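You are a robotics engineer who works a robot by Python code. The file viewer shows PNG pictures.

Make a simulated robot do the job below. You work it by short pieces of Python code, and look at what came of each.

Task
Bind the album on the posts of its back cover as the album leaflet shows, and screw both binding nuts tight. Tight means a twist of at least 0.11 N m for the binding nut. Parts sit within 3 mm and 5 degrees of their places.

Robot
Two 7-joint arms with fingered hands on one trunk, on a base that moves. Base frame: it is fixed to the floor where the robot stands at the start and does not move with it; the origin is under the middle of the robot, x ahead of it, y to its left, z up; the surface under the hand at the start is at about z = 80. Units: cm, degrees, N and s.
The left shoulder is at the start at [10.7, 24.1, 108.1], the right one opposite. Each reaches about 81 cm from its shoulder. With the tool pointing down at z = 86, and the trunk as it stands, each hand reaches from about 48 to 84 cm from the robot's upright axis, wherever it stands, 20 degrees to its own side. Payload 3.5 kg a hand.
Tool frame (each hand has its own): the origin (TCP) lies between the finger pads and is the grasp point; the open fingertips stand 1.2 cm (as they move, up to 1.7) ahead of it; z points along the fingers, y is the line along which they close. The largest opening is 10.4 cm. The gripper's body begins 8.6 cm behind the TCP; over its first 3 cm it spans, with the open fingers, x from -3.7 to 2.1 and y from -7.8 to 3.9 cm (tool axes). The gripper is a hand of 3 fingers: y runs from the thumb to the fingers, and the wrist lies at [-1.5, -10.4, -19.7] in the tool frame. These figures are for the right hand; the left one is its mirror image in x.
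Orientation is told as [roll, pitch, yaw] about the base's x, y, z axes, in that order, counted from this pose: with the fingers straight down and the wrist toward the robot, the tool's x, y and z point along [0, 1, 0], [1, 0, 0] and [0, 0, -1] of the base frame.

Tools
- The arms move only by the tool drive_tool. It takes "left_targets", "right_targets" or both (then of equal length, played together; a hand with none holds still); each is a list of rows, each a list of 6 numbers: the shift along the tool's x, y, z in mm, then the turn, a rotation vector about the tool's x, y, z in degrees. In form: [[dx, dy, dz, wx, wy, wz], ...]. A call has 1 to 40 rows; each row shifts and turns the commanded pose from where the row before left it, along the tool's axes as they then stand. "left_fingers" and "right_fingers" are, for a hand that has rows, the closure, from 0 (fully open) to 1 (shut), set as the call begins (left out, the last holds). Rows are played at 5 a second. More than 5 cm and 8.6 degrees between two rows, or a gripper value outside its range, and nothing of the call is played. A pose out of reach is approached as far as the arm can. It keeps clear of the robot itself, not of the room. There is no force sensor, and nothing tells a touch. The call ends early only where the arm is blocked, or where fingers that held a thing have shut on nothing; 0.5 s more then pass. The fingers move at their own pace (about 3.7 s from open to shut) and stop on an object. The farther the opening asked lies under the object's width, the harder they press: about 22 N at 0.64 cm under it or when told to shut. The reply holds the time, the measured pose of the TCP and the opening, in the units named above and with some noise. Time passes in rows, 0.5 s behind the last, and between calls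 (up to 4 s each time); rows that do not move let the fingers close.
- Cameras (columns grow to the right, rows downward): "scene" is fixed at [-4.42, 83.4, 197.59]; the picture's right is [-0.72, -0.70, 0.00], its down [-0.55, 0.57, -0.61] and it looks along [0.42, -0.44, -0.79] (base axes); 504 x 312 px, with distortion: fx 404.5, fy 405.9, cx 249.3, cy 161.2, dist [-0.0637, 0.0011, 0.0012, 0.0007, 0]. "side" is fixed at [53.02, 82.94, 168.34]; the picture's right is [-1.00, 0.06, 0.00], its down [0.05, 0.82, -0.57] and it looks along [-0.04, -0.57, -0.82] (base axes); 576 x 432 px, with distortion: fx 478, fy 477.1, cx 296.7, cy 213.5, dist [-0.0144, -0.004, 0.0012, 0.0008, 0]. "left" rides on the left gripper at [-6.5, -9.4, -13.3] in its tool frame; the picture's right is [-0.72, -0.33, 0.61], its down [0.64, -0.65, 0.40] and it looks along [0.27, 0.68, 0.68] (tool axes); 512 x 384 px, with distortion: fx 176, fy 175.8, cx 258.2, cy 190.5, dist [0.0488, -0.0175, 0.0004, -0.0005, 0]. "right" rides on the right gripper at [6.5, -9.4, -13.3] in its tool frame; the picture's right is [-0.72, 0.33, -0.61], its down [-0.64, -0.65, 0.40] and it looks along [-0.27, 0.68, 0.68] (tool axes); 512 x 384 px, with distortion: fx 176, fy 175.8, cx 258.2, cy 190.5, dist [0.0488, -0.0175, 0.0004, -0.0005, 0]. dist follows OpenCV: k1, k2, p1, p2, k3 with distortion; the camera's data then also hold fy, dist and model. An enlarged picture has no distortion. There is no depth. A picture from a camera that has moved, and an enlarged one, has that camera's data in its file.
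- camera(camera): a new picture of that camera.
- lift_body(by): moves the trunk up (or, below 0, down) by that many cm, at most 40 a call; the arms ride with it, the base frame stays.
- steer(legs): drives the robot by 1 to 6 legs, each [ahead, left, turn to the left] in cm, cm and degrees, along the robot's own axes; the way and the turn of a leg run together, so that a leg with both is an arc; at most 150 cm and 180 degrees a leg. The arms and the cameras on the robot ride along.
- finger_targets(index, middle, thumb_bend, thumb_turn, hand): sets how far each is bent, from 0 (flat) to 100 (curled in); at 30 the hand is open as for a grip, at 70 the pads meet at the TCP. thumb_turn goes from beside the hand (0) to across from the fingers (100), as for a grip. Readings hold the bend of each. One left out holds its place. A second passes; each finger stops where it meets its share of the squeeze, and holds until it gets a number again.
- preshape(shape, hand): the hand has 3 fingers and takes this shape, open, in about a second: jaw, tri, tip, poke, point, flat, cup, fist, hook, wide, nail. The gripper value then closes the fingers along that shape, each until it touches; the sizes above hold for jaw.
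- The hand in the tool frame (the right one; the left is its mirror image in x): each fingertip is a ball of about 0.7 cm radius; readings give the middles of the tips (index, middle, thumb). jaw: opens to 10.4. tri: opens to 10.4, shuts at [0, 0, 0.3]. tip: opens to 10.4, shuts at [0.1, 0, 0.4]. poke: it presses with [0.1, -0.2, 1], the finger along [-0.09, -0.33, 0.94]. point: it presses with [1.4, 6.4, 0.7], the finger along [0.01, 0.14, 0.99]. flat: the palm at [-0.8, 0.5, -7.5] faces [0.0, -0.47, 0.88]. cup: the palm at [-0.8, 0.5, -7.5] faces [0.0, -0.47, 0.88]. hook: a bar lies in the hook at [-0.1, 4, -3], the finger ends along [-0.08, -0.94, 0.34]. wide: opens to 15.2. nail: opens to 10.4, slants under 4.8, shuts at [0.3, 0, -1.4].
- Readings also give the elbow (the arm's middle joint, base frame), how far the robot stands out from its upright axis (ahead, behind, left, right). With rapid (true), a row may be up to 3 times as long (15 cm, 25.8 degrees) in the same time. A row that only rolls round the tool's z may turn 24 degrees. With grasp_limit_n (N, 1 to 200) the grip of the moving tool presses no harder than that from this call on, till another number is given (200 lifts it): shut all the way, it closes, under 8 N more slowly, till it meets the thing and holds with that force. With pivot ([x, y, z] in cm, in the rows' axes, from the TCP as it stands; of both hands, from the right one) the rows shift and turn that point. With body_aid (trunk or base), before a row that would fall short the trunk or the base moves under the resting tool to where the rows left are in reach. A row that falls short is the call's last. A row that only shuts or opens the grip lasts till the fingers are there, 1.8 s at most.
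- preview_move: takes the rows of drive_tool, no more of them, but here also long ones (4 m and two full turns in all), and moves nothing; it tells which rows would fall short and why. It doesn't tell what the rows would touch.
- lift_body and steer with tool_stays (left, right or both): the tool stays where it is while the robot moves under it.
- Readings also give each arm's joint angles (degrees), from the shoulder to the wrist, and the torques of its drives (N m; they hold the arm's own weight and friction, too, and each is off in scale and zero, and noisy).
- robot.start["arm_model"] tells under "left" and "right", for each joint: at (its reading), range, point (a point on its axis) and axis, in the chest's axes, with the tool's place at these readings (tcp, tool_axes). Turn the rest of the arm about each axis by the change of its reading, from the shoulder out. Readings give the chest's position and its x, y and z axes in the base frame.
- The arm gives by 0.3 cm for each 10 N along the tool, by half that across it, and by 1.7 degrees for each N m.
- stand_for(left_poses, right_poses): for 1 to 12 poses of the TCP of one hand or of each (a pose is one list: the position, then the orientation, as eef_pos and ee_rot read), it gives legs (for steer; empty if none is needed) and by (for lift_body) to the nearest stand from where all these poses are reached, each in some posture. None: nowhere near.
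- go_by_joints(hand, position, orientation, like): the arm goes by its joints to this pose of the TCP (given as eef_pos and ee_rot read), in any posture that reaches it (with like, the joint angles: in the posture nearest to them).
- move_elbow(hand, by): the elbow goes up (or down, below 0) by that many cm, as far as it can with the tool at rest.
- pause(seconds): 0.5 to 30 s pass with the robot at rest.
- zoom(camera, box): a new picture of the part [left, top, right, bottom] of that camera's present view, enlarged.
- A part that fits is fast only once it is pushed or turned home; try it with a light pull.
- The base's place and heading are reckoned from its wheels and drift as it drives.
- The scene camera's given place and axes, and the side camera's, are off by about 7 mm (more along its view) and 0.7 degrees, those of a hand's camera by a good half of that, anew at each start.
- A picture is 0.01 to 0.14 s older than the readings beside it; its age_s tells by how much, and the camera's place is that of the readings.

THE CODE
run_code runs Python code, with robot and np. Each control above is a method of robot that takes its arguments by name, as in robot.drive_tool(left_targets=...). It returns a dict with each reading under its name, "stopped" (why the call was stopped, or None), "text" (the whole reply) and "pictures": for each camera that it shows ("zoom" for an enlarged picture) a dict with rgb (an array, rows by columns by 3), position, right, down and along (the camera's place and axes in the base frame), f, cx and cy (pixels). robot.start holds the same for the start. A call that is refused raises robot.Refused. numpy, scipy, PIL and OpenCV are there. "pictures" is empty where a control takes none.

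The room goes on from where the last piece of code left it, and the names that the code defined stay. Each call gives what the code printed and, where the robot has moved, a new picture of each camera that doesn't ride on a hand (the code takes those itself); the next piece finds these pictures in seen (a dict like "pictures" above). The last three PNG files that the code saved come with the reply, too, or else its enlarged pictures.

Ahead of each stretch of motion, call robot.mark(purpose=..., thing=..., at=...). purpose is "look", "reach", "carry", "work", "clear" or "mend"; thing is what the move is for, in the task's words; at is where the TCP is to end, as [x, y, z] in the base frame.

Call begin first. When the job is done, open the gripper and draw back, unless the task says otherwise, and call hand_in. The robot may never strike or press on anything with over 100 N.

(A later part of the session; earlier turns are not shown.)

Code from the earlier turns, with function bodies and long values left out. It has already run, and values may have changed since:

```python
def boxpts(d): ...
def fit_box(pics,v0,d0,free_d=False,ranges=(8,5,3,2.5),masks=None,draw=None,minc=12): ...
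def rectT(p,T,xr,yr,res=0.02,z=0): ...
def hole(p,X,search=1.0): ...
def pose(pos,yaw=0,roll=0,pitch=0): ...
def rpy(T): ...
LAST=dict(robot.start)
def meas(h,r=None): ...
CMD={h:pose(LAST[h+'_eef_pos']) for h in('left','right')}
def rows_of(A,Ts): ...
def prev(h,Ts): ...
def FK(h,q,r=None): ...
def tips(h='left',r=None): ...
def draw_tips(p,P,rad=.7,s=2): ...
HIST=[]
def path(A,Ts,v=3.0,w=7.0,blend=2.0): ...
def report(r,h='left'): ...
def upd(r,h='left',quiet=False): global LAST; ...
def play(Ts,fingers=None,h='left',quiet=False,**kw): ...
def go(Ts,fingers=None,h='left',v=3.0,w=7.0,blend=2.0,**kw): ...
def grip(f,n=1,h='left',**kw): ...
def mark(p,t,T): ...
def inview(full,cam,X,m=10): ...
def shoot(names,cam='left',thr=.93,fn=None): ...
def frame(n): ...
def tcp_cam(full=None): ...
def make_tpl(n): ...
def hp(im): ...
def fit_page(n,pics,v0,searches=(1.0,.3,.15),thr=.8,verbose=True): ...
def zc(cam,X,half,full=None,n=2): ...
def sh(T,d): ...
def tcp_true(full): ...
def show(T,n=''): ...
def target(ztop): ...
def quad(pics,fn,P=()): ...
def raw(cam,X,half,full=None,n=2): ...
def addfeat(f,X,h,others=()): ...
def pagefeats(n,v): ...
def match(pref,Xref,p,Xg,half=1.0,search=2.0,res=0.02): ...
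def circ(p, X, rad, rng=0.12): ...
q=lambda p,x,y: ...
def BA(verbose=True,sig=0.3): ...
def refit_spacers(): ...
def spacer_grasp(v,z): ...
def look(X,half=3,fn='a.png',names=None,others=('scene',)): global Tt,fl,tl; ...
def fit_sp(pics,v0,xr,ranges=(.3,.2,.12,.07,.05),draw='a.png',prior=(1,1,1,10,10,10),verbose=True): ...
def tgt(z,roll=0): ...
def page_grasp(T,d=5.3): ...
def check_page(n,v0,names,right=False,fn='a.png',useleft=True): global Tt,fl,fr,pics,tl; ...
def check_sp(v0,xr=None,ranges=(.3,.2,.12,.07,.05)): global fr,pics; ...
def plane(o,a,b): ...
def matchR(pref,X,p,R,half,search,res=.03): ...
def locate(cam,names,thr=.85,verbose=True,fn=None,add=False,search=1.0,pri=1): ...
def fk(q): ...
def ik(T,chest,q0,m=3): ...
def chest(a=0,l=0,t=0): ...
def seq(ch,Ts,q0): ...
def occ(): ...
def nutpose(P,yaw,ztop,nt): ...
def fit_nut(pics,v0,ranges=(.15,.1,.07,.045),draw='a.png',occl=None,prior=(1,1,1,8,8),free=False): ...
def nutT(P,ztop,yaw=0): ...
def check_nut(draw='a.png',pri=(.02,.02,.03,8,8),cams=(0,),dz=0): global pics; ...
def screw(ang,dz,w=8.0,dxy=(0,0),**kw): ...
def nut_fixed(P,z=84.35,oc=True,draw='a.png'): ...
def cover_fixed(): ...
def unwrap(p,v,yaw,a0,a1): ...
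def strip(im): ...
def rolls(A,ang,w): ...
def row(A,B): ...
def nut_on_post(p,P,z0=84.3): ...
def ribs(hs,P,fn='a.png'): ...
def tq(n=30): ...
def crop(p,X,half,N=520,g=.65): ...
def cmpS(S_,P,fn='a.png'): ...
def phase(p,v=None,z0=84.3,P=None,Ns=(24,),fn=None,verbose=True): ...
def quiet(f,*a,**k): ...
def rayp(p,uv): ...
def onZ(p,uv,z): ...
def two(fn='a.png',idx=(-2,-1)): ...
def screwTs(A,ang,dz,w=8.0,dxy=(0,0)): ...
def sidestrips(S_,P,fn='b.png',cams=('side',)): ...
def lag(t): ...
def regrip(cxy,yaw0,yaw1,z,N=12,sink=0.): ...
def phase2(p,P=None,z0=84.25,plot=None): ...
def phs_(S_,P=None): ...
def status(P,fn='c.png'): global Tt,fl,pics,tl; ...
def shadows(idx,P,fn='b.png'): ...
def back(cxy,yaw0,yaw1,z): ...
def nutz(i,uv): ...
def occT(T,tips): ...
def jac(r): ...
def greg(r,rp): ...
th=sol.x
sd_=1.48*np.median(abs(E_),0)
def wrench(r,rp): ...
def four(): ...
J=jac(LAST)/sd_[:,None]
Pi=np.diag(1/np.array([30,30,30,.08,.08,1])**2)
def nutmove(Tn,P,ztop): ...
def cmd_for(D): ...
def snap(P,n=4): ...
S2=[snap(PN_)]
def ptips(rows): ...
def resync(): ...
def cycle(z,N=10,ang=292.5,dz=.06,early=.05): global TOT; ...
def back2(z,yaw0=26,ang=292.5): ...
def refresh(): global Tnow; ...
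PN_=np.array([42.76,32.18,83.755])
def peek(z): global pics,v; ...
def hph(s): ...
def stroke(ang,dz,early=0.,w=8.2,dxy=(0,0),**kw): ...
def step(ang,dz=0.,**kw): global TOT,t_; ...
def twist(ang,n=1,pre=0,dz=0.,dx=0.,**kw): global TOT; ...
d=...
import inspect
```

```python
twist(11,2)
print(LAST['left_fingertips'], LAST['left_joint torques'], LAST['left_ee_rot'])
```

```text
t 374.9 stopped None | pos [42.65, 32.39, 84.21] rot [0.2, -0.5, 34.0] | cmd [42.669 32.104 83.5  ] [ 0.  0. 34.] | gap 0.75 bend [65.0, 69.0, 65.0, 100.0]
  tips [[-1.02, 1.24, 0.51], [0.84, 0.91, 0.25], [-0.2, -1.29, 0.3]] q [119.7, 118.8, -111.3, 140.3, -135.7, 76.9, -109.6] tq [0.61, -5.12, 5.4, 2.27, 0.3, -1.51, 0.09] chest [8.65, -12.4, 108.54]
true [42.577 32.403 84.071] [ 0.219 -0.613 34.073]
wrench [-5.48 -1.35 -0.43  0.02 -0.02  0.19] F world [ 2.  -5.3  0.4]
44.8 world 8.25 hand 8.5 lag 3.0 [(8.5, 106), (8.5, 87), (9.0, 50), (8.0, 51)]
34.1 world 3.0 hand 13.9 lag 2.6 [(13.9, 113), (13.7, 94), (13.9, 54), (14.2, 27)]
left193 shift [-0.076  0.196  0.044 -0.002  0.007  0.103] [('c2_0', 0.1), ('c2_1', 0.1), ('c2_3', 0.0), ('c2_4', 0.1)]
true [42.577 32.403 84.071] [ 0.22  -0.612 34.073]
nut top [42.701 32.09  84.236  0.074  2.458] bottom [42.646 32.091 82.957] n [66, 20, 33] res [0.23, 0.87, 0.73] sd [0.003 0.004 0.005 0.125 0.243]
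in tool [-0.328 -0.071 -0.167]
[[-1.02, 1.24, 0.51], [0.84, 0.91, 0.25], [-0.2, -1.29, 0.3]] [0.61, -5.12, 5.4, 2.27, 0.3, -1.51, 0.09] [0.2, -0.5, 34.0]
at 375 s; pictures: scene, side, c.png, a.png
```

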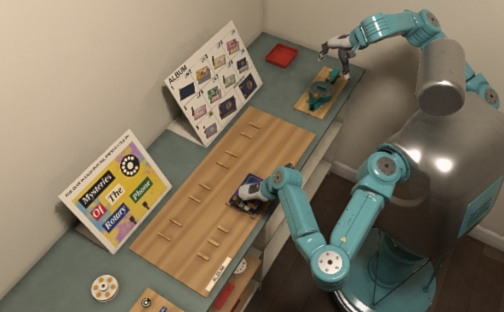

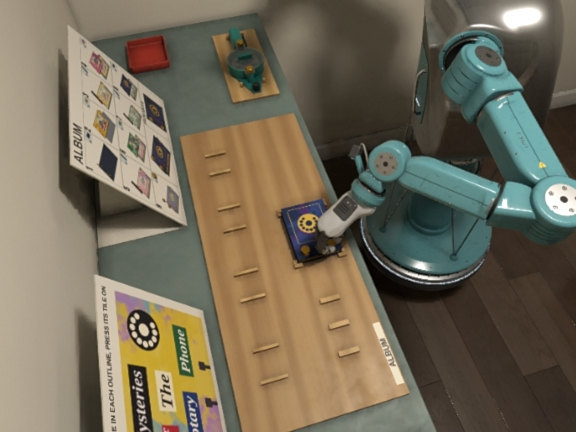

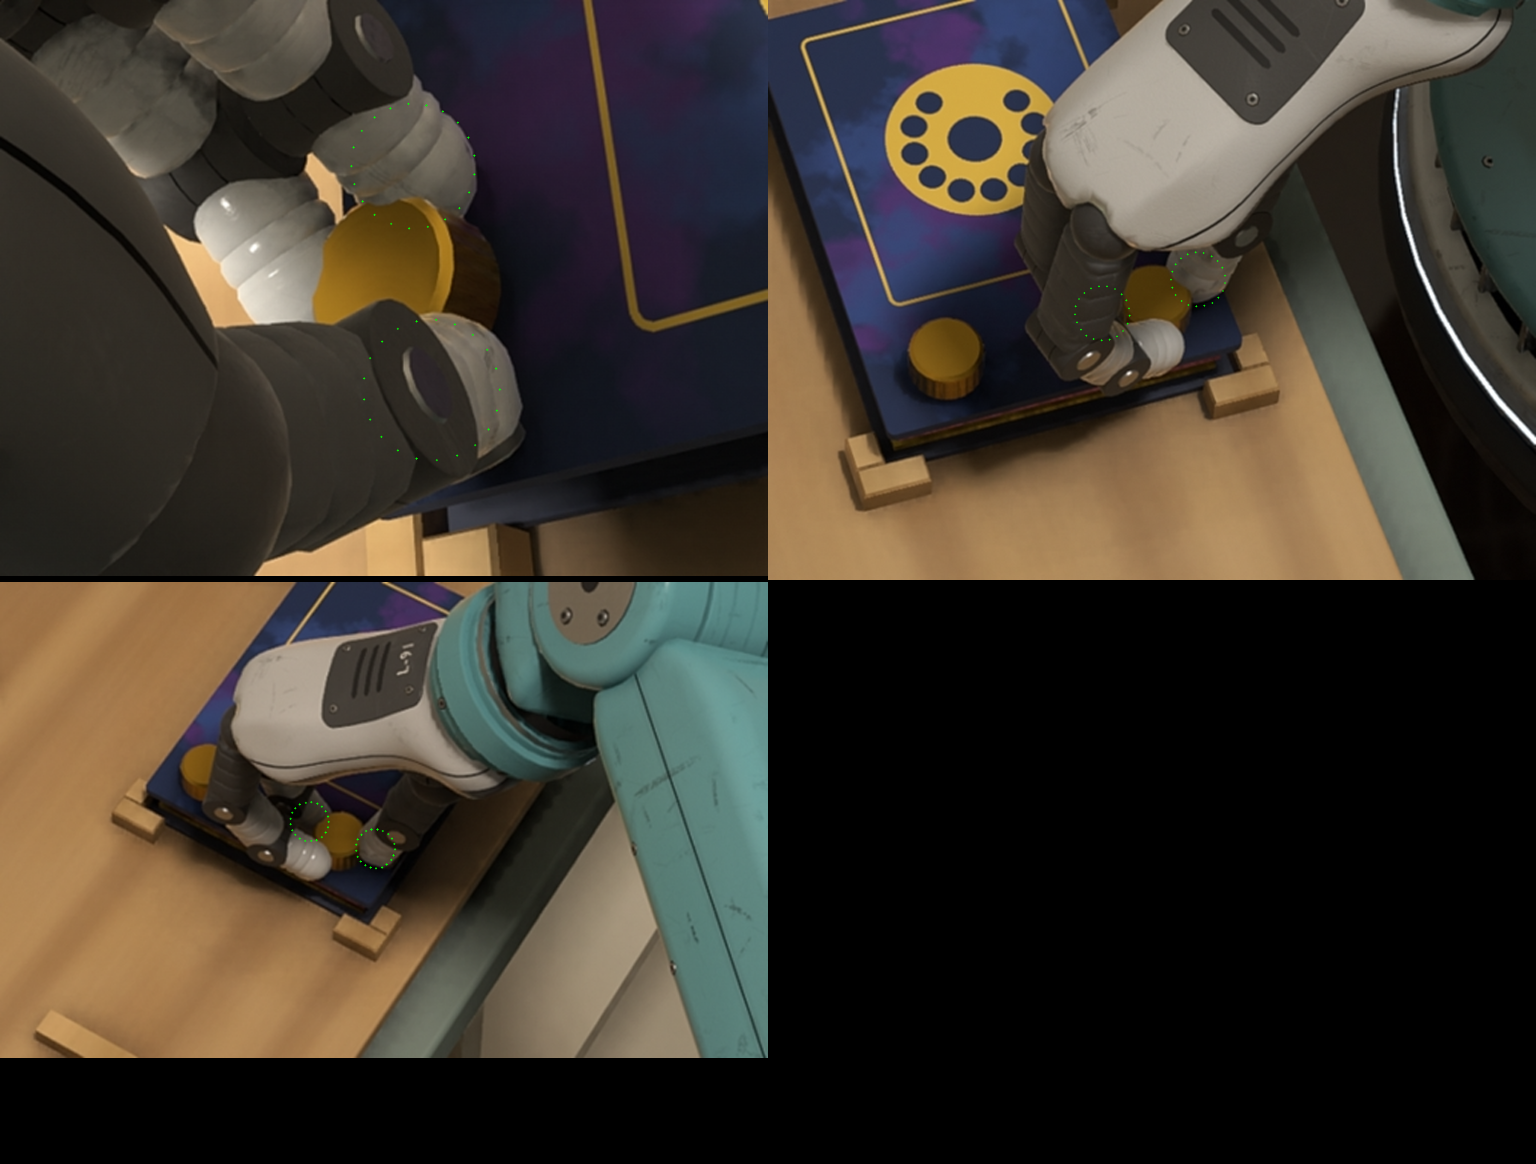

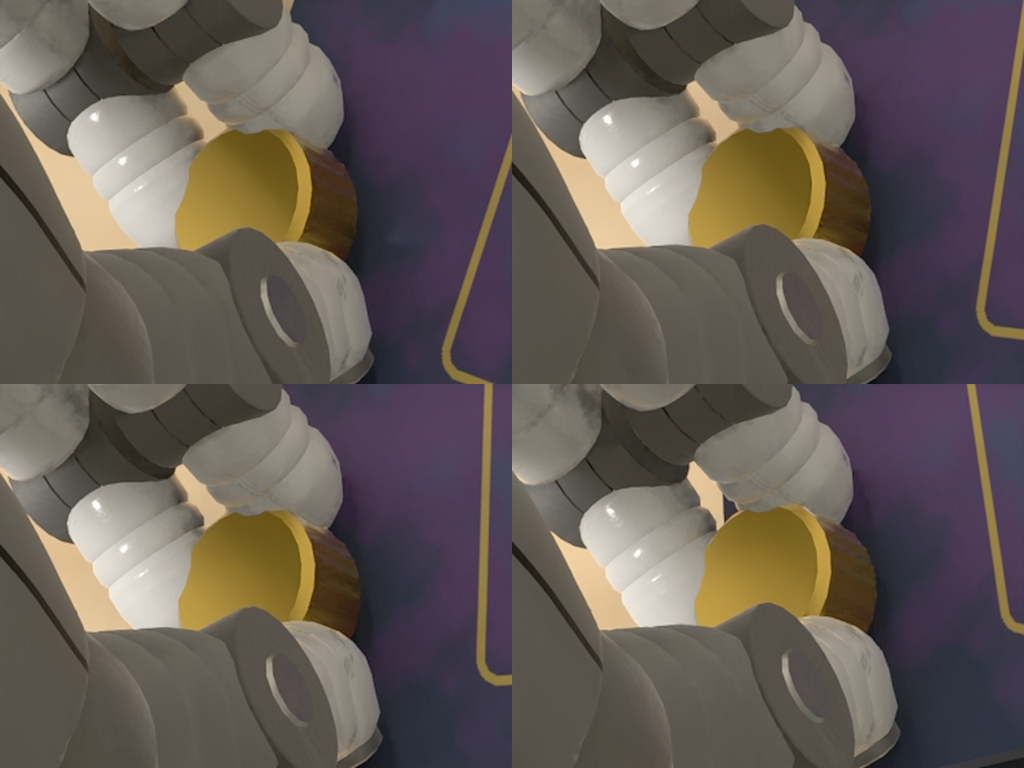

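```python
print(LAST["left joints allow a turn about the tool's z of"] if "left joints allow a turn about the tool's z of" in LAST else [k for k in LAST])
twist(8,1)
print(LAST['left_fingertips'], LAST['left_joint torques'], LAST['left_ee_rot'])
```

```text
[40.0, -310.0]
t 375.5 stopped None | pos [42.72, 32.49, 84.15] rot [0.3, -0.2, 26.0] | cmd [42.662 32.113 83.5  ] [ 0.  0. 26.] | gap 0.73 bend [65.0, 70.0, 65.0, 100.0]
  tips [[-0.94, 1.21, 0.5], [0.87, 0.82, 0.36], [-0.03, -1.24, 0.22]] q [117.8, 121.3, -109.1, 138.9, -132.0, 70.1, -120.1] tq [0.63, -5.23, 4.77, 2.91, 0.64, -1.89, 0.18] chest [8.6, -12.35, 108.51]
true [42.573 32.529 84.074] [ 0.398 -0.527 25.896]
wrench [-7.72  0.16  1.37 -0.01  0.    0.16] F world [ 3.5 -6.9 -1.4]
34.1 world 3.0 hand 13.9 lag 2.6 [(13.9, 113), (13.7, 94), (13.9, 54), (14.2, 27)]
25.9 world 2.75 hand 6.9 lag -0.1 [(7.1, 101), (6.9, 87), (6.4, 33), (6.1, 25)]
left195 shift [-0.084  0.066 -0.009  0.072  0.009  0.221] [('c2_0', 0.2), ('c2_1', 0.3), ('c2_3', 0.0), ('c2_4', 0.1)]
true [42.574 32.529 84.074] [ 0.399 -0.528 25.897]
nut top [42.748 32.12  84.191 -0.567 -3.152] bottom [42.818 32.107 82.913] n [68, 21, 45] res [0.33, 0.26, 0.89] sd [0.003 0.002 0.004 0.169 0.269]
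in tool [-0.444 -0.021 -0.121]
[[-0.94, 1.21, 0.5], [0.87, 0.82, 0.36], [-0.03, -1.24, 0.22]] [0.63, -5.23, 4.77, 2.91, 0.64, -1.89, 0.18] [0.3, -0.2, 26.0]
at 376 s; pictures: scene, side, c.png, a.png
```

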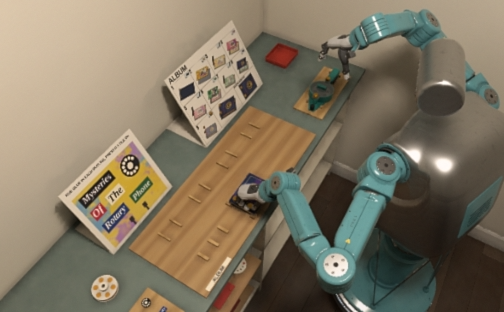

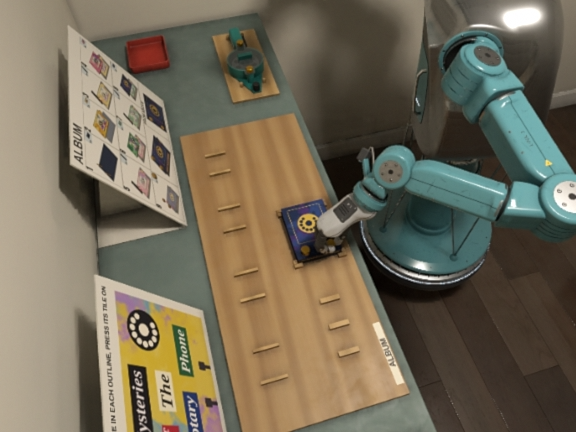

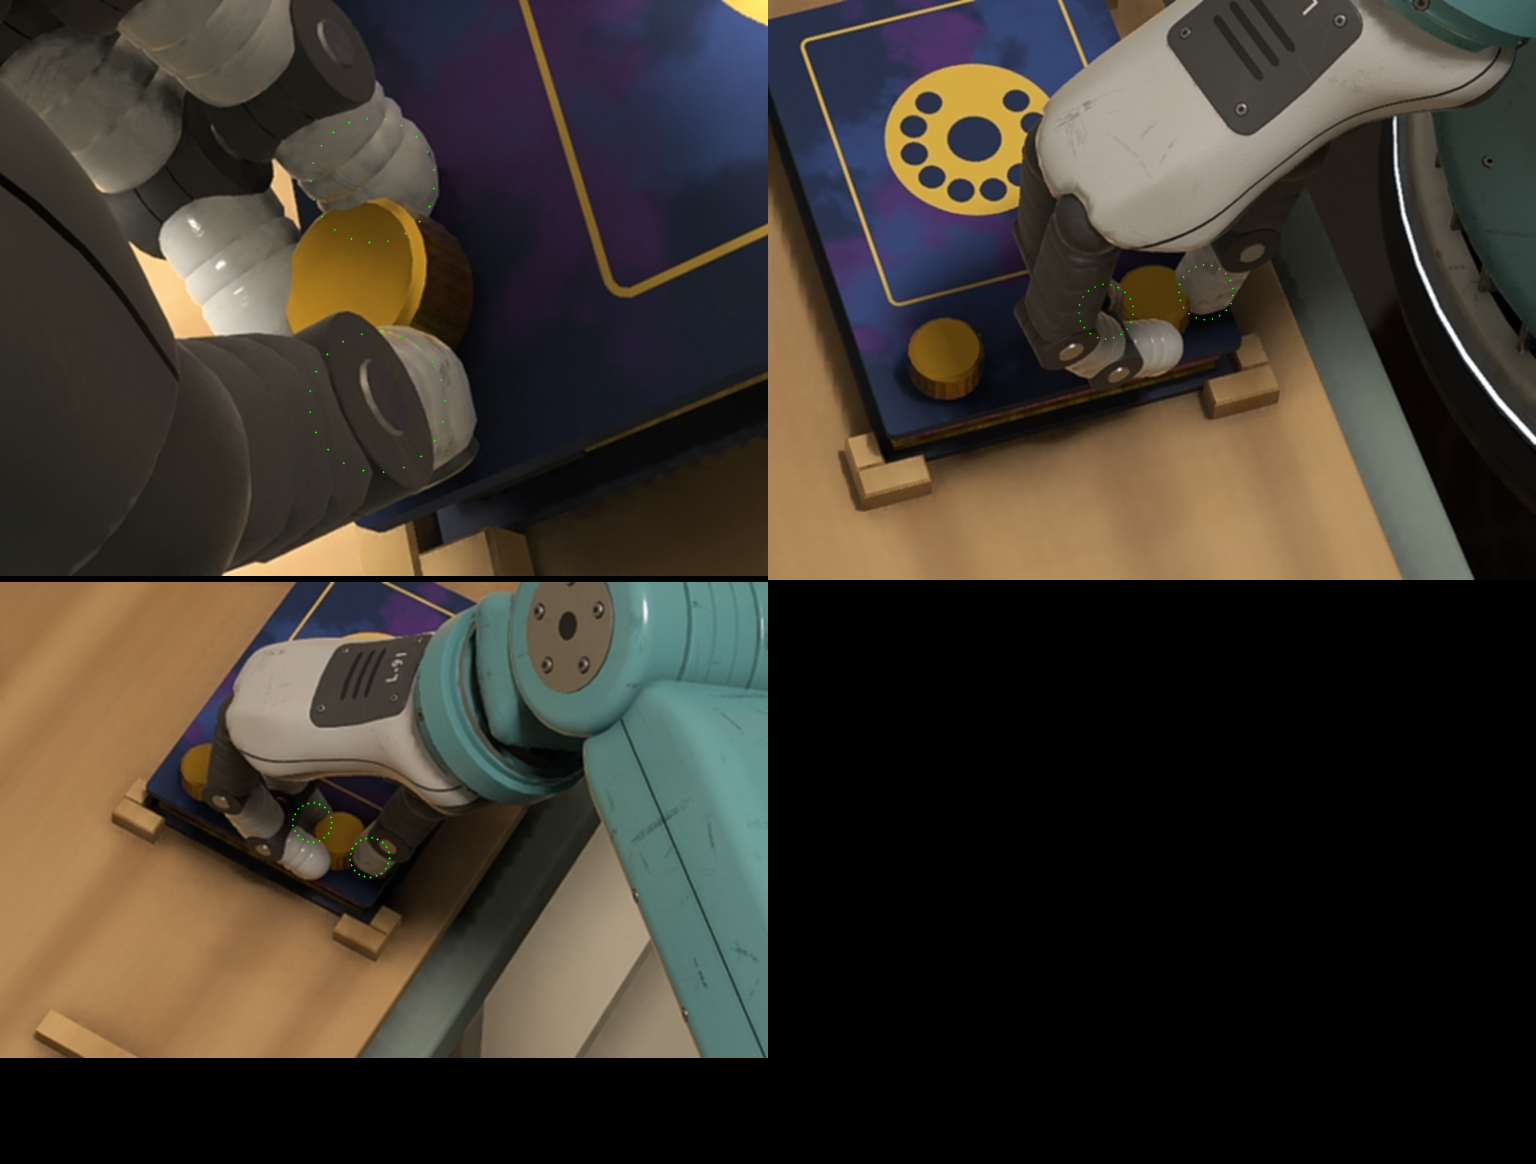

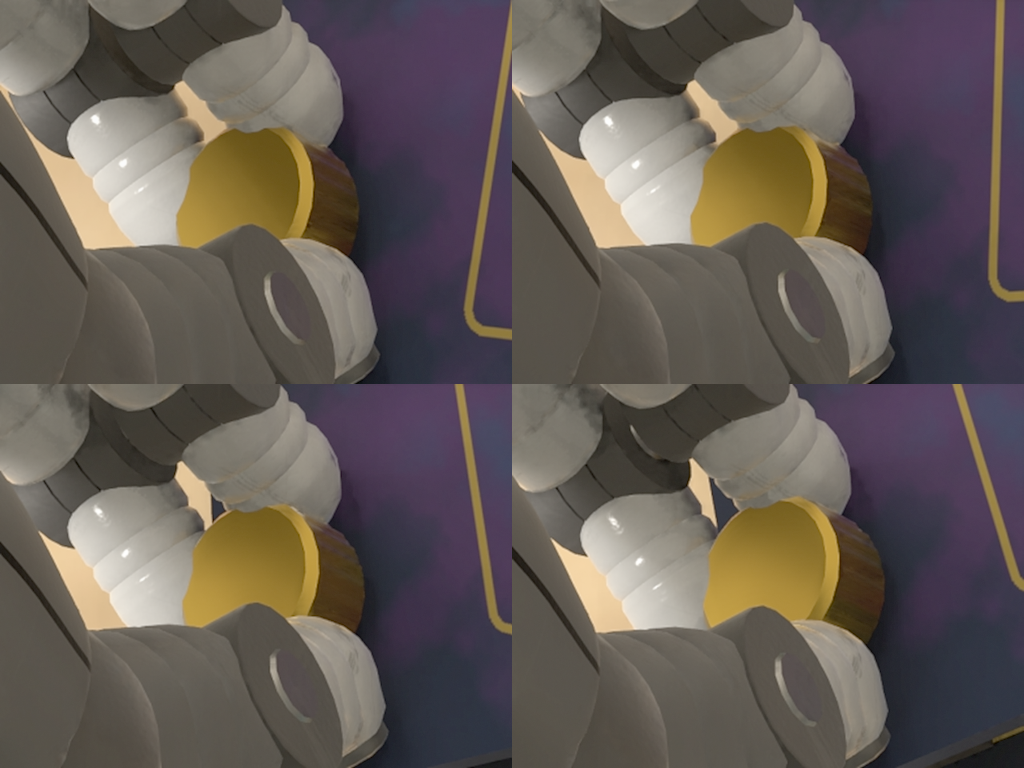

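```python
A=sh(CMD['left'],[0,0,.12]); mark('clear','binding nut',A); play([A]*4,0.69)
d=np.array(HIST[-2]['left_joint torques'])-np.array(HIST[-1]['left_joint torques'])
J=jac(LAST)/sd_[:,None]; Pi=np.diag(1/np.array([30,30,30,.08,.08,1])**2)
Cv=np.linalg.inv(J.T@J+Pi); w_=Cv@J.T@(d/sd_)
print('diff',d.round(2),'wrench',w_.round(3),'sd',np.sqrt(np.diag(Cv)).round(3))
print('unloaded model wrench',wrench(HIST[-1],HIST[-3])[0].round(3), wrench(HIST[-1],HIST[-2])[0].round(3))
S2.append(snap(PN_)); phs_(S2[-2:],PN_); peek(84.08)
print(sd_); print(jac(LAST).round(3))
```

```text
t 376.9 stopped None | pos [42.78, 32.18, 84.12] rot [0.1, 0.0, 25.5] | cmd [42.662 32.113 83.62 ] [ 0.  0. 26.] | gap 3.36 bend [57.0, 56.0, 57.0, 100.0]
  tips [[-0.85, 2.43, 0.42], [0.9, 2.48, 0.39], [-0.03, -2.43, 0.35]] q [117.8, 120.9, -108.9, 138.9, -131.4, 70.2, -120.1] tq [0.28, -3.74, 5.52, 0.45, -0.35, -0.29, 0.09] chest [8.62, -12.26, 108.56]
Traceback (most recent call last):
  File "code172", line 2, in <module>
    d=np.array(HIST[-2]['left_joint torques'])-np.array(HIST[-1]['left_joint torques'])
               ~~~~~~~~^^^^^^^^^^^^^^^^^^^^^^
TypeError: tuple indices must be integers or slices, not str
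at 377 s; pictures: scene, side
```

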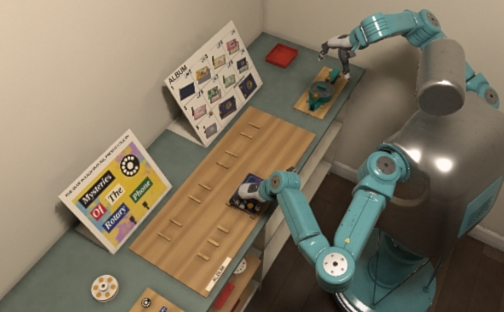

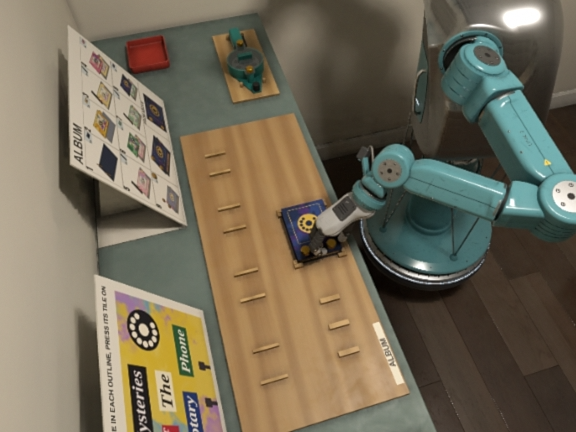

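```python
print([type(x) for x in HIST[-1]])
H=lambda i:[x for x in HIST[i] if isinstance(x,dict)][0]
d=np.array(H(-2)['left_joint torques'])-np.array(H(-1)['left_joint torques'])
J=jac(LAST)/sd_[:,None]; Pi=np.diag(1/np.array([30,30,30,.08,.08,1])**2)
Cv=np.linalg.inv(J.T@J+Pi); w_=Cv@J.T@(d/sd_)
print('diff',d.round(2),'wrench',w_.round(3),'sd',np.sqrt(np.diag(Cv)).round(3))
print('unloaded model wrench',wrench(H(-1),H(-3))[0].round(3), wrench(H(-1),H(-2))[0].round(3))
S2.append(snap(PN_)); phs_(S2[-2:],PN_); peek(84.08)
print(sd_); print(jac(LAST).round(3))
for i in range(-22,0):
    r=H(i); print(r['clock'], r['left_ee_rot'], r['left_finger_gap'], wrench(r,H(i-1))[0].round(2))
```

```text
[<class 'dict'>, <class 'numpy.ndarray'>]
diff [ 0.35 -1.49 -0.75  2.46  0.99 -1.6   0.09] wrench [-7.788  0.647  2.319 -0.021 -0.029  0.255] sd [0.427 0.583 0.713 0.076 0.076 0.062]
unloaded model wrench [ 0.054 -0.483 -0.881  0.003  0.037 -0.091] [-0.074 -0.361 -0.745  0.001  0.031 -0.084]
true [42.678 32.186 84.118] [ 0.149 -0.011 25.539]
wrench [-0.07 -0.36 -0.74  0.    0.03 -0.08] F world [-0.3 -0.2  0.7]
25.9 world 2.75 hand 6.9 lag -0.1 [(7.1, 101), (6.9, 87), (6.4, 33), (6.1, 25)]
25.5 world 2.25 hand 6.7 lag 1.3 [(6.7, 99), (7.2, 59), (6.2, 26), (6.7, 42)]
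left197 shift [-0.045  0.123 -0.096 -0.027  0.135  0.101] [('c2_0', 0.2), ('c2_1', 0.1), ('c2_3', 0.1), ('c2_4', 0.1)]
true [42.678 32.186 84.118] [ 0.151 -0.013 25.539]
nut top [42.757 32.141 84.16  -0.846 -1.463] bottom [42.789 32.123 82.881] n [129, 80, 75] res [0.3, 0.69, 0.83] sd [0.001 0.002 0.003 0.114 0.131]
in tool [-0.074  0.052 -0.042]
[0.284 0.471 0.175 0.22  0.055 0.044 0.04 ]
[[-0.14   0.198 -0.241 -0.815 -0.579 -0.003]
 [ 0.288 -0.102  0.062  0.14  -0.193 -0.971]
 [ 0.021  0.232 -0.335 -0.988 -0.09  -0.125]
 [-0.312 -0.199 -0.063 -0.112 -0.134  0.985]
 [-0.118 -0.164  0.077  0.814 -0.581  0.013]
 [ 0.193 -0.093  0.063  0.502  0.691 -0.521]
 [-0.037  0.012 -0.009  0.    -0.602 -0.799]]
320.9 [0.1, 0.0, 25.8] 0.89 [-0.53  1.04 -0.03  0.02 -0.03  0.12]
327.6 [0.2, -0.2, -41.4] 2.89 [ 0.25 -0.32 -0.61 -0.01  0.01  0.07]
329.6 [0.2, -0.3, -41.8] 0.97 [ 0.15 -0.54 -0.35  0.01  0.    0.01]
337.4 [0.1, -0.3, 25.5] 1.11 [ 2.83 -0.43 -2.48  0.03 -0.08  0.18]
343.9 [0.1, 0.2, -41.6] 3.22 [ 0.1  -0.52 -0.41  0.02  0.07 -0.08]
345.4 [0.1, 0.0, -41.8] 1.44 [ 1.37 -0.48  0.19 -0.03 -0.01 -0.02]
349.0 [0.1, -0.1, -154.2] 1.24 [ 0.66  2.22 -0.22  0.02 -0.05  0.03]
352.1 [0.1, -0.2, 108.0] 1.3 [0.77 2.74 0.66 0.02 0.01 0.12]
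354.9 [0.2, 0.1, 25.3] 1.25 [ 3.54  0.29 -0.79 -0.01 -0.02  0.11]
361.5 [0.0, -0.3, -41.7] 3.25 [ 0.37 -1.57 -1.25  0.04  0.02 -0.08]
363.1 [0.0, -0.1, -42.0] 1.28 [ 0.51 -2.28 -0.04  0.02 -0.01 -0.03]
366.9 [-0.1, 0.0, -169.7] 1.11 [ 3.37  0.07 -0.4   0.02 -0.05  0.13]
368.8 [0.1, -0.2, 137.9] 1.02 [ 2.29  0.45 -2.41  0.02  0.    0.18]
370.2 [-0.4, -0.1, 100.7] 1.03 [ 0.55  0.02 -0.71  0.01 -0.02  0.16]
371.2 [-0.1, -0.2, 93.2] 0.81 [ 0.25 -1.58 -0.41  0.02 -0.01  0.16]
372.2 [0.1, -0.3, 70.5] 0.8 [-2.74 -2.5  -0.39 -0.05 -0.03  0.17]
372.9 [0.3, -0.2, 63.2] 0.8 [-2.68 -2.38 -1.06  0.11  0.01  0.21]
373.7 [0.1, -0.4, 52.3] 0.76 [-3.13 -1.84 -1.    0.03 -0.01  0.21]
374.2 [0.4, -0.5, 44.6] 0.75 [-2.97 -1.66 -0.72 -0.01 -0.    0.21]
374.9 [0.2, -0.5, 34.0] 0.75 [-5.48 -1.35 -0.43  0.02 -0.02  0.19]
375.5 [0.3, -0.2, 26.0] 0.73 [-7.72  0.16  1.37 -0.01  0.    0.16]
376.9 [0.1, 0.0, 25.5] 3.36 [-0.07 -0.36 -0.74  0.    0.03 -0.08]
at 377 s; pictures: c.png, a.png
```

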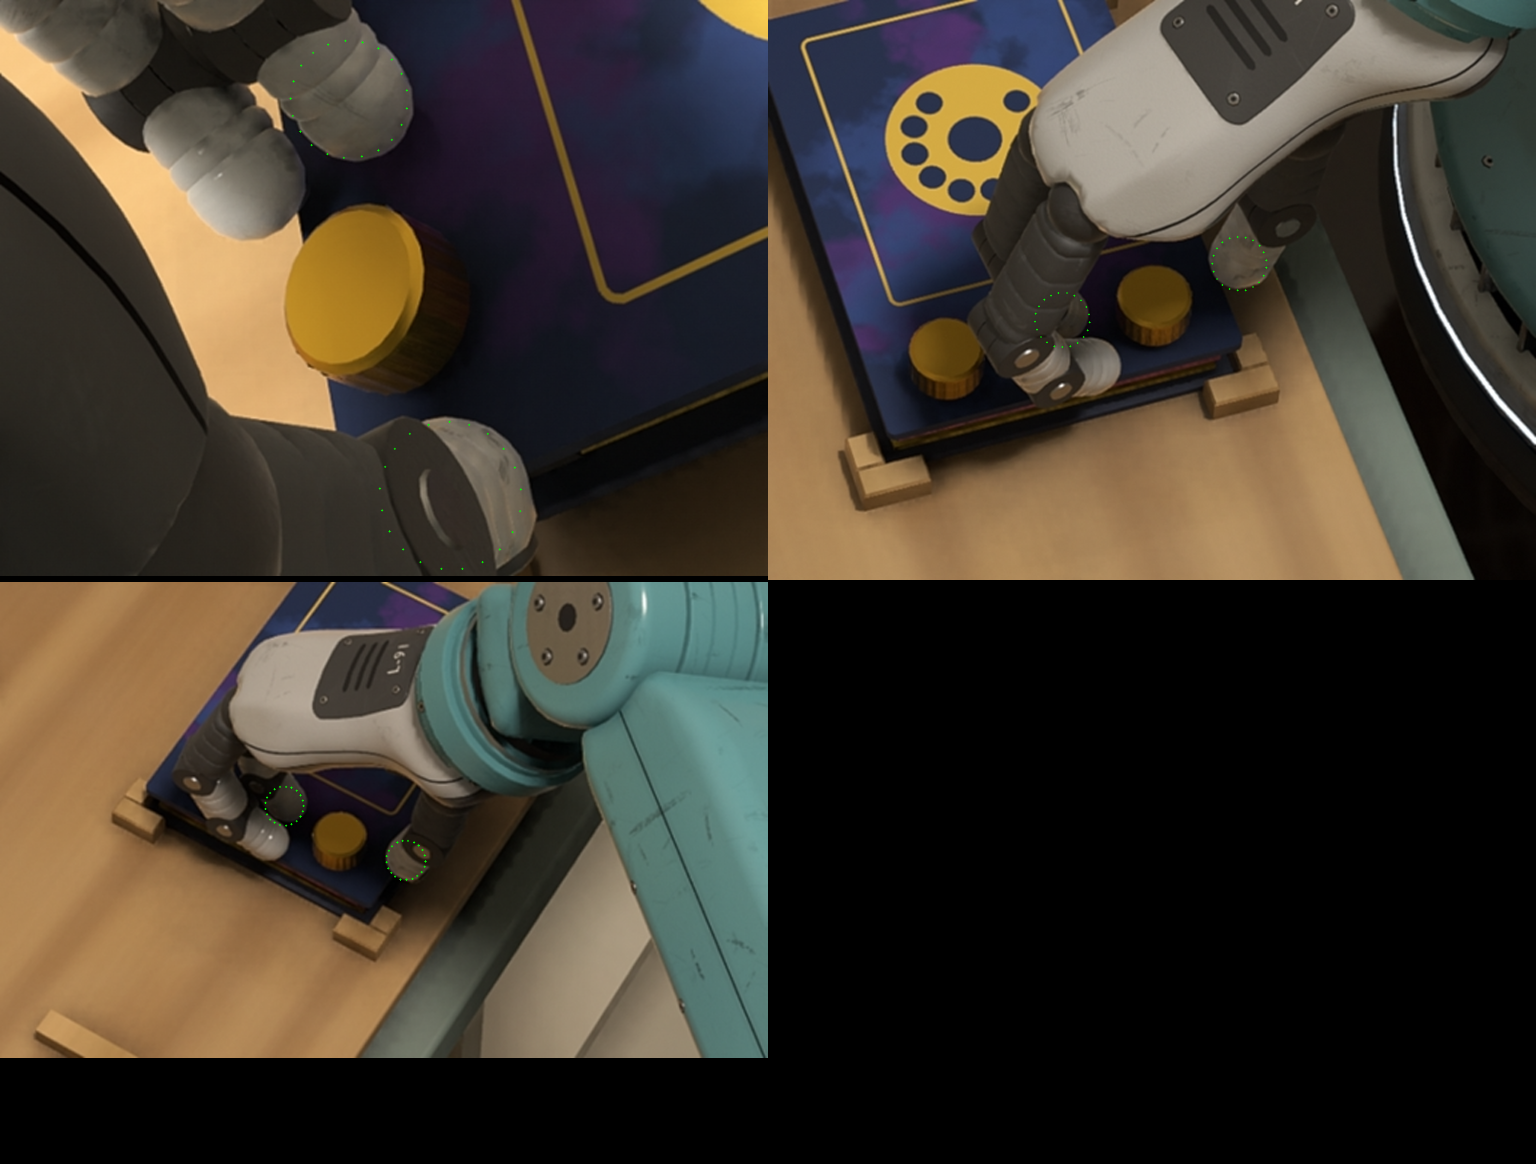

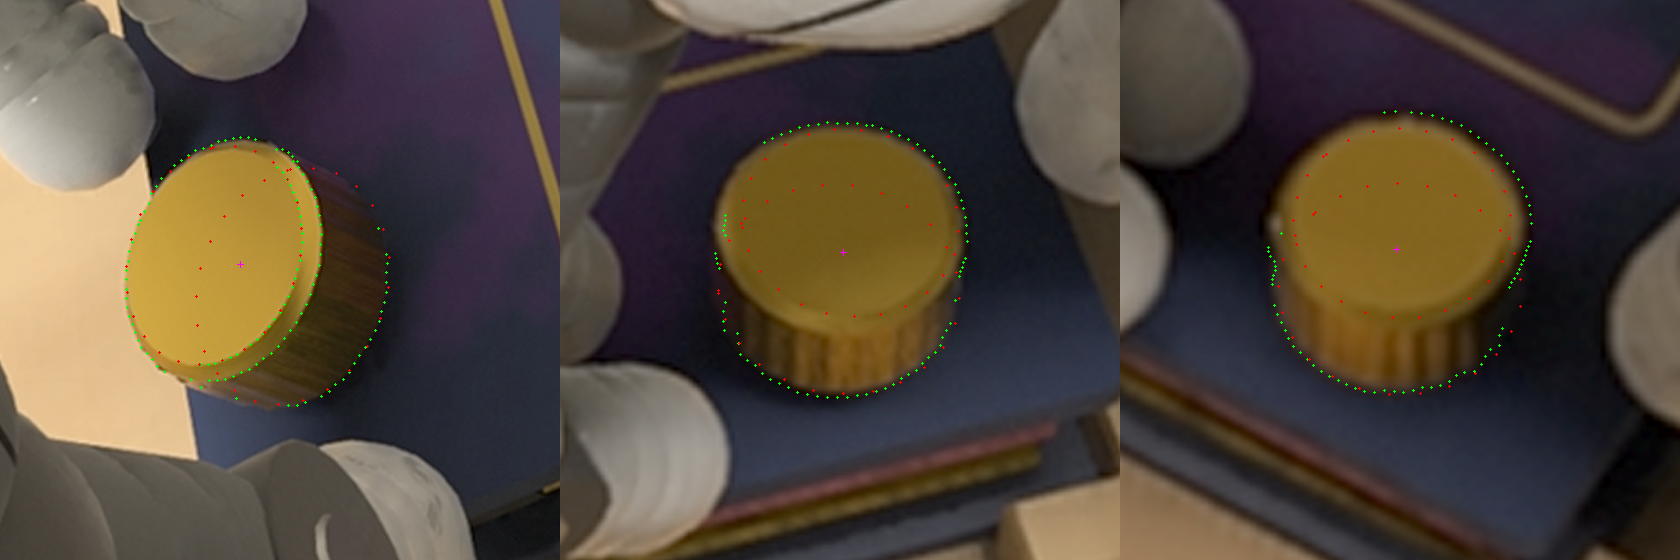

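```python
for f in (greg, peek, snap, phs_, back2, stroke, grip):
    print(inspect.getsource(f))
print(th.round(3))
print(len(HIST))
for i in range(len(HIST)-75,len(HIST)):
    r=H(i); print(i, r['clock'], r['left_ee_rot'], r['left_finger_gap'], r['left_joint angles'][4:], r['left_joint torques'][4:], wrench(r,H(i-1))[0].round(2))
```

```text
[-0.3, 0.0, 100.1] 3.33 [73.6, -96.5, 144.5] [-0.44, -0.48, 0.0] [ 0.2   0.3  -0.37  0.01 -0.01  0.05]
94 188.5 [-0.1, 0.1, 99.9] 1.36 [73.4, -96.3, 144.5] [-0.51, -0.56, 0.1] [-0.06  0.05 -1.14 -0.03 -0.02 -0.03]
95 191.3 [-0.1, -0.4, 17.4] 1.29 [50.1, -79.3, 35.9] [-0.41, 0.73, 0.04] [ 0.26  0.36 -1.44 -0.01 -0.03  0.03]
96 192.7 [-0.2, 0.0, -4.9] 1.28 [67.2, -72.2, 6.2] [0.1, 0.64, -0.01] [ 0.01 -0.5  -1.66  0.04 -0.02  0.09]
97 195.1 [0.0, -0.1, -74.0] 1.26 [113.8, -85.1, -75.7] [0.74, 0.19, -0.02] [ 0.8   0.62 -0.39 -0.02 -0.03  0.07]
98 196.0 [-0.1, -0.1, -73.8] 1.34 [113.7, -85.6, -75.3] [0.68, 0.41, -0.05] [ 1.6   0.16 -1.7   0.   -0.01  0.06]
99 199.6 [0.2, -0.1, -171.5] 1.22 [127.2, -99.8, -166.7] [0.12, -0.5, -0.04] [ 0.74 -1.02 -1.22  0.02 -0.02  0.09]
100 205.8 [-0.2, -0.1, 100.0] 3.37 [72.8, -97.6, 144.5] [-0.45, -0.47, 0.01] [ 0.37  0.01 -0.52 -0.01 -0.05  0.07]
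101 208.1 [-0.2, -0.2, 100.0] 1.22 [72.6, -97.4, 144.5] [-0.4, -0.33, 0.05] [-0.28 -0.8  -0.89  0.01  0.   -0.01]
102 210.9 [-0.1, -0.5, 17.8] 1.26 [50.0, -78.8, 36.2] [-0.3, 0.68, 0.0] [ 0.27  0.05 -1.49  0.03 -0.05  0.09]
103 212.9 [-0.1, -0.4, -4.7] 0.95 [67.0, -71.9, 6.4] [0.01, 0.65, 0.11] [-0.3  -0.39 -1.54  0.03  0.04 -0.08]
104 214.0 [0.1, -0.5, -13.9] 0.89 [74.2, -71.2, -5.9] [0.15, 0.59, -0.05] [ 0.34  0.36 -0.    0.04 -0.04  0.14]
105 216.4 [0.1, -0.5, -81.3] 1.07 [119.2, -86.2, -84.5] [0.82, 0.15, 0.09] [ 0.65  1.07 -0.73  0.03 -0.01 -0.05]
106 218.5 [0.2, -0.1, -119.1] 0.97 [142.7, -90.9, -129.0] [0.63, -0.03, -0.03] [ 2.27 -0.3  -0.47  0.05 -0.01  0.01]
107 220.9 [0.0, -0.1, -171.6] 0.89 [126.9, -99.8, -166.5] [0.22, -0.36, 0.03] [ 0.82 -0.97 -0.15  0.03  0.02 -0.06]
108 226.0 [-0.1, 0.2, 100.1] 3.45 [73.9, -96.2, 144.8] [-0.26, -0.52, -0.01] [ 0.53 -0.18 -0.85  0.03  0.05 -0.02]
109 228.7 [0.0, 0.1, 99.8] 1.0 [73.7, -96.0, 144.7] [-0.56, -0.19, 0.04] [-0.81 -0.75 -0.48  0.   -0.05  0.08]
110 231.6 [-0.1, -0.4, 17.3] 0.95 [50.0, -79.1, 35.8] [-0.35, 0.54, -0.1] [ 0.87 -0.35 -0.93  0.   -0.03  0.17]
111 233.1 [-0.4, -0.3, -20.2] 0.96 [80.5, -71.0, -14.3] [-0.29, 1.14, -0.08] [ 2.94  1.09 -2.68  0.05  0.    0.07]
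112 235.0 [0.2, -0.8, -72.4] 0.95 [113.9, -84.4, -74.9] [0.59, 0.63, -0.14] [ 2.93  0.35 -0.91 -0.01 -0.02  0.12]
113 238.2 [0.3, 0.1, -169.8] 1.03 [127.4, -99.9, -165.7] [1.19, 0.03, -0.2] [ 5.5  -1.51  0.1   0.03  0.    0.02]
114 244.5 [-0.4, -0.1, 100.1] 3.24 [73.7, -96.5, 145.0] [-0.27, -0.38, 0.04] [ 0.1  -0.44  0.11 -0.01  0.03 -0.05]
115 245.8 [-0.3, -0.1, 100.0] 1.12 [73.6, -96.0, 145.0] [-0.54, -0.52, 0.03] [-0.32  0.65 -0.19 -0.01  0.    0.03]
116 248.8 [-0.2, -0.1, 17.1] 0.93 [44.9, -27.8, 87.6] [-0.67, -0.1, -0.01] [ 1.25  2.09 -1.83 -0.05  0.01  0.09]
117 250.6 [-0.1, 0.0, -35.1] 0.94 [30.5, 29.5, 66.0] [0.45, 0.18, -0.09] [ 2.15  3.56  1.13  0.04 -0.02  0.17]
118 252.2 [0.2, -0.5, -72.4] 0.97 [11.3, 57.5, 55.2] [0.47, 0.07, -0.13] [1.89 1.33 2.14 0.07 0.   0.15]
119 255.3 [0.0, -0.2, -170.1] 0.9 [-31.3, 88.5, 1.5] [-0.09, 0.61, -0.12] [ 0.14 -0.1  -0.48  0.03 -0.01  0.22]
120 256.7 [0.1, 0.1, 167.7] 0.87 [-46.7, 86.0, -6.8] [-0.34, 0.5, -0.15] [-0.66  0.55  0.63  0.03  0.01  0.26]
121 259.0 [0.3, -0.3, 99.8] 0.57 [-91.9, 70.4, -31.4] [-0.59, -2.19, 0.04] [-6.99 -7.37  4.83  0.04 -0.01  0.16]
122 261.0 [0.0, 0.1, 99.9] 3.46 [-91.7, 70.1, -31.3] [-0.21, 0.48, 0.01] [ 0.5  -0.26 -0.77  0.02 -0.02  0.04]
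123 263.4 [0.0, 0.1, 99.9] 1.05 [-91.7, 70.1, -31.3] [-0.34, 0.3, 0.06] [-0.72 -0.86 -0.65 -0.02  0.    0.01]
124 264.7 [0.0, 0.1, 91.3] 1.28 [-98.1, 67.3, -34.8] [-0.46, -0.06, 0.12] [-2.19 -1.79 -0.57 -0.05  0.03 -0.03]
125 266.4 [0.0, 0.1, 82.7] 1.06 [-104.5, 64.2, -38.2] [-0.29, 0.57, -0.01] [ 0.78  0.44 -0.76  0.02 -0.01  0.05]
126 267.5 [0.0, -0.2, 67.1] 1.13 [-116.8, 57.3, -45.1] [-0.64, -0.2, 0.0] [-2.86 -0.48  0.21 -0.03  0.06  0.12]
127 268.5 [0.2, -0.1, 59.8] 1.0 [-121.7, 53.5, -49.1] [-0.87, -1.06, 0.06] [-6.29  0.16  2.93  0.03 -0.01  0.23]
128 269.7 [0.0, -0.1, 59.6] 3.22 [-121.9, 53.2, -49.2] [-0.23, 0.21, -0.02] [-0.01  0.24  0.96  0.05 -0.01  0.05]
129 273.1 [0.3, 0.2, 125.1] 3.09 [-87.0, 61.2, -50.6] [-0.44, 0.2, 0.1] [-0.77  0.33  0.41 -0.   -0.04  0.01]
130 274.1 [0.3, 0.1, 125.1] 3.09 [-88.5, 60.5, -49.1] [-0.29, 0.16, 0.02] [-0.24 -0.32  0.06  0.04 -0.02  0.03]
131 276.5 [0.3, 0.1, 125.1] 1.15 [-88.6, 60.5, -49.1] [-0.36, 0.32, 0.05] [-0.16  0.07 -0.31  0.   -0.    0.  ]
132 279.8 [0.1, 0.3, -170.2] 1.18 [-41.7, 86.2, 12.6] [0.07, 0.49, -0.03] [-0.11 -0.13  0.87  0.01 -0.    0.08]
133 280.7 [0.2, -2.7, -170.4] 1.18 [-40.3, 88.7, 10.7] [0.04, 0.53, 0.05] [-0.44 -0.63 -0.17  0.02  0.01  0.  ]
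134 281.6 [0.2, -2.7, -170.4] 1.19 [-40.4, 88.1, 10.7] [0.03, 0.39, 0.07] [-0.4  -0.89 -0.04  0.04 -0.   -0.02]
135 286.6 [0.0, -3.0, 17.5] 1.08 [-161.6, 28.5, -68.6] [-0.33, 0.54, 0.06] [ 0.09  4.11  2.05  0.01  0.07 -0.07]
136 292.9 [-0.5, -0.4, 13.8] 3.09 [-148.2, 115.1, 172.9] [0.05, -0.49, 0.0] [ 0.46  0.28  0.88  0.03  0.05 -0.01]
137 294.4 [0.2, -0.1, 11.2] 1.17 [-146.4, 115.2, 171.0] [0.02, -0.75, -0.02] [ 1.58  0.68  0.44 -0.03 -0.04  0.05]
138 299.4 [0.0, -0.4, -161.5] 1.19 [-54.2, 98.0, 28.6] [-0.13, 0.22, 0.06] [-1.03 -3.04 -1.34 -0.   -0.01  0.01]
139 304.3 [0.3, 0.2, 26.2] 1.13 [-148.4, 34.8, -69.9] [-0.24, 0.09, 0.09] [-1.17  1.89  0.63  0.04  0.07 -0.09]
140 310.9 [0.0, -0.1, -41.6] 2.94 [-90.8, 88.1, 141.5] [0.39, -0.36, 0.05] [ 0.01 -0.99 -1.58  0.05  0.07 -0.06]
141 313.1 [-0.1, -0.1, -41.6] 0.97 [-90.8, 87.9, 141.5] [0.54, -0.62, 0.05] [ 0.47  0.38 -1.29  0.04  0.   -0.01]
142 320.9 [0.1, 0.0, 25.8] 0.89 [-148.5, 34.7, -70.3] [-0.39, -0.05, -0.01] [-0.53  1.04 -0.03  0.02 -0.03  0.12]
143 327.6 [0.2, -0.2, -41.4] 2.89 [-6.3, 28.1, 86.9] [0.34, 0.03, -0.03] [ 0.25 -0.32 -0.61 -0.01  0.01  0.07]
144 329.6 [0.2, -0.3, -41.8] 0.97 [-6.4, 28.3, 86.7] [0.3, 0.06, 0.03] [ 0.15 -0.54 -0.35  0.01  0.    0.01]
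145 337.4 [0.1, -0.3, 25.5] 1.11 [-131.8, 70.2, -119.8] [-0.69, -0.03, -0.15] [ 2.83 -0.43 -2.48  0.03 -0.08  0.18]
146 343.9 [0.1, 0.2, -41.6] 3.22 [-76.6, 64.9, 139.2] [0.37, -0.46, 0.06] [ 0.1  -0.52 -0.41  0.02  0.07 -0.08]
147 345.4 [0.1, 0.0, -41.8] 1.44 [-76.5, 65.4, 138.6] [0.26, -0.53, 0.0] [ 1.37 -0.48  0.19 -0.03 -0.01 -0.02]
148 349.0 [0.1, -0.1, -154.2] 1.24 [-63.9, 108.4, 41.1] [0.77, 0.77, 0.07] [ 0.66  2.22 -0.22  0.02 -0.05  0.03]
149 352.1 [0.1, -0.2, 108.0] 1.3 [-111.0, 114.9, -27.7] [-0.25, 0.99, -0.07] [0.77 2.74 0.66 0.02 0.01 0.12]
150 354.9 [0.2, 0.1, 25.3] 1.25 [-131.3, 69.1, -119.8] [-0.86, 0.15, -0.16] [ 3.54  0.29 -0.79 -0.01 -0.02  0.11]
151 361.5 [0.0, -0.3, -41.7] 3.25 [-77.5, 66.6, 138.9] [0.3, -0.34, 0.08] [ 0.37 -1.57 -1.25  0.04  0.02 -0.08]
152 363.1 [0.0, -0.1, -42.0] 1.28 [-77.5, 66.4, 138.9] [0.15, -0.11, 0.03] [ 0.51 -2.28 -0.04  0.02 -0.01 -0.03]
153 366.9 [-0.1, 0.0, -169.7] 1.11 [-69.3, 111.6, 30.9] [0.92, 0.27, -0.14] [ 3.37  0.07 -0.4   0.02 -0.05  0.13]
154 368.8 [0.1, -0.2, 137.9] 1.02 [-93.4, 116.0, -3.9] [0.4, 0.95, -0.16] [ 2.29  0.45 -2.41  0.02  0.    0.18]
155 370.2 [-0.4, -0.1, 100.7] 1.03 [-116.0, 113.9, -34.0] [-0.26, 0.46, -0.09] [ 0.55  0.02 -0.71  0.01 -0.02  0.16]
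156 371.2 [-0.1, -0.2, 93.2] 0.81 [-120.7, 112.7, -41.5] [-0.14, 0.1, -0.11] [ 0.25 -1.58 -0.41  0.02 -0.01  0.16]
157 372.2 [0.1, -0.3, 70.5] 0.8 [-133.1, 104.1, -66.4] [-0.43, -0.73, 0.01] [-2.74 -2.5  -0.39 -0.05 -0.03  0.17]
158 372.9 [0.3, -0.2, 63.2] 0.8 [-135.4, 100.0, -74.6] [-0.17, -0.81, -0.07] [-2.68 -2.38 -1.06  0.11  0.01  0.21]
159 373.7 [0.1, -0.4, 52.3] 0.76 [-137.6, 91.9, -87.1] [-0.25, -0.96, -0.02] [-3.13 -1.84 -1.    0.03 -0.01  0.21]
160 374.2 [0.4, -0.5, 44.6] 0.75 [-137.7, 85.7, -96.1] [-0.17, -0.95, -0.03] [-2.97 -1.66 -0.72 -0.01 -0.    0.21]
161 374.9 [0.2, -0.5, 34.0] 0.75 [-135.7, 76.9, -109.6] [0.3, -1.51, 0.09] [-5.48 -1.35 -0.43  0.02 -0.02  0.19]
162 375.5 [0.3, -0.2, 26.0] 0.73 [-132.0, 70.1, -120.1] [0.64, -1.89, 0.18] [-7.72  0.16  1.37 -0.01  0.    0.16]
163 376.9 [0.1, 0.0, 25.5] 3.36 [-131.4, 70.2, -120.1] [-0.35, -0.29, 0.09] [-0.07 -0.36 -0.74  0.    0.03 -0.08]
at 377 s; pictures: none, as the robot has not moved
```

```python
A1=sh(CMD['left'],[0,0,6]); A2=sh(CMD['left'],[-1.5,-1,18])
Ts=path(CMD['left'],[A1,A2],2.0,7.0,2.0)
print(len(Ts),[t[:3,3].round(1).tolist() for t in Ts])
print(prev('left',Ts))
```

```text
12 [[42.7, 32.1, 84.2], [42.7, 32.1, 85.4], [42.7, 32.1, 87.2], [42.6, 32.1, 89.1], [42.5, 32.0, 90.9], [42.3, 31.9, 92.7], [42.1, 31.7, 94.4], [41.8, 31.6, 96.2], [41.6, 31.4, 98.0], [41.4, 31.3, 99.8], [41.2, 31.2, 101.0], [41.2, 31.1, 101.6]]
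every row is in reach
left fingertips at the last pose, as now bent (base frame): [[43.8, 31.4, 101.7], [43.1, 33.1, 101.7], [39.0, 30.1, 101.8]]
at 377 s; pictures: scene, side
```

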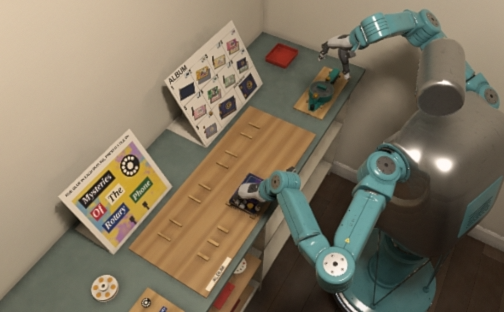

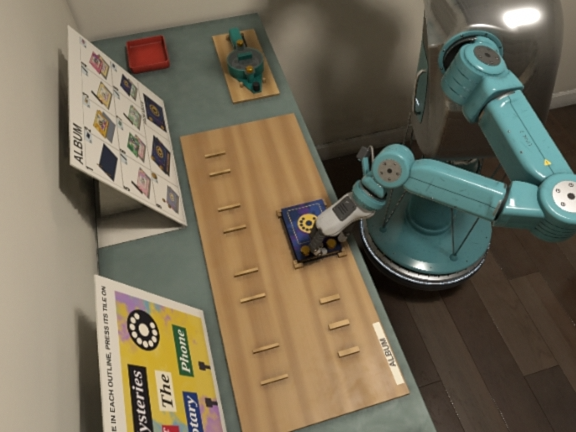

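```python
mark('clear','album',Ts[-1]); play(Ts,0.0)
```

```text
t 379.7 stopped None | pos [41.07, 31.11, 102.06] rot [0.1, 0.1, 25.6] | cmd [ 41.162  31.113 101.62 ] [ 0.  0. 26.] | gap 9.79 bend [30.0, 30.0, 34.0, 97.0]
  tips [[-0.91, 5.83, 0.29], [0.84, 5.86, 0.4], [0.09, -5.97, 0.14]] q [127.0, 110.0, -72.3, 135.4, -99.8, 103.4, -127.2] tq [1.48, -5.36, 4.86, -2.0, -0.36, -0.33, 0.08] chest [8.6, -12.26, 108.6]
at 380 s; pictures: scene, side
```

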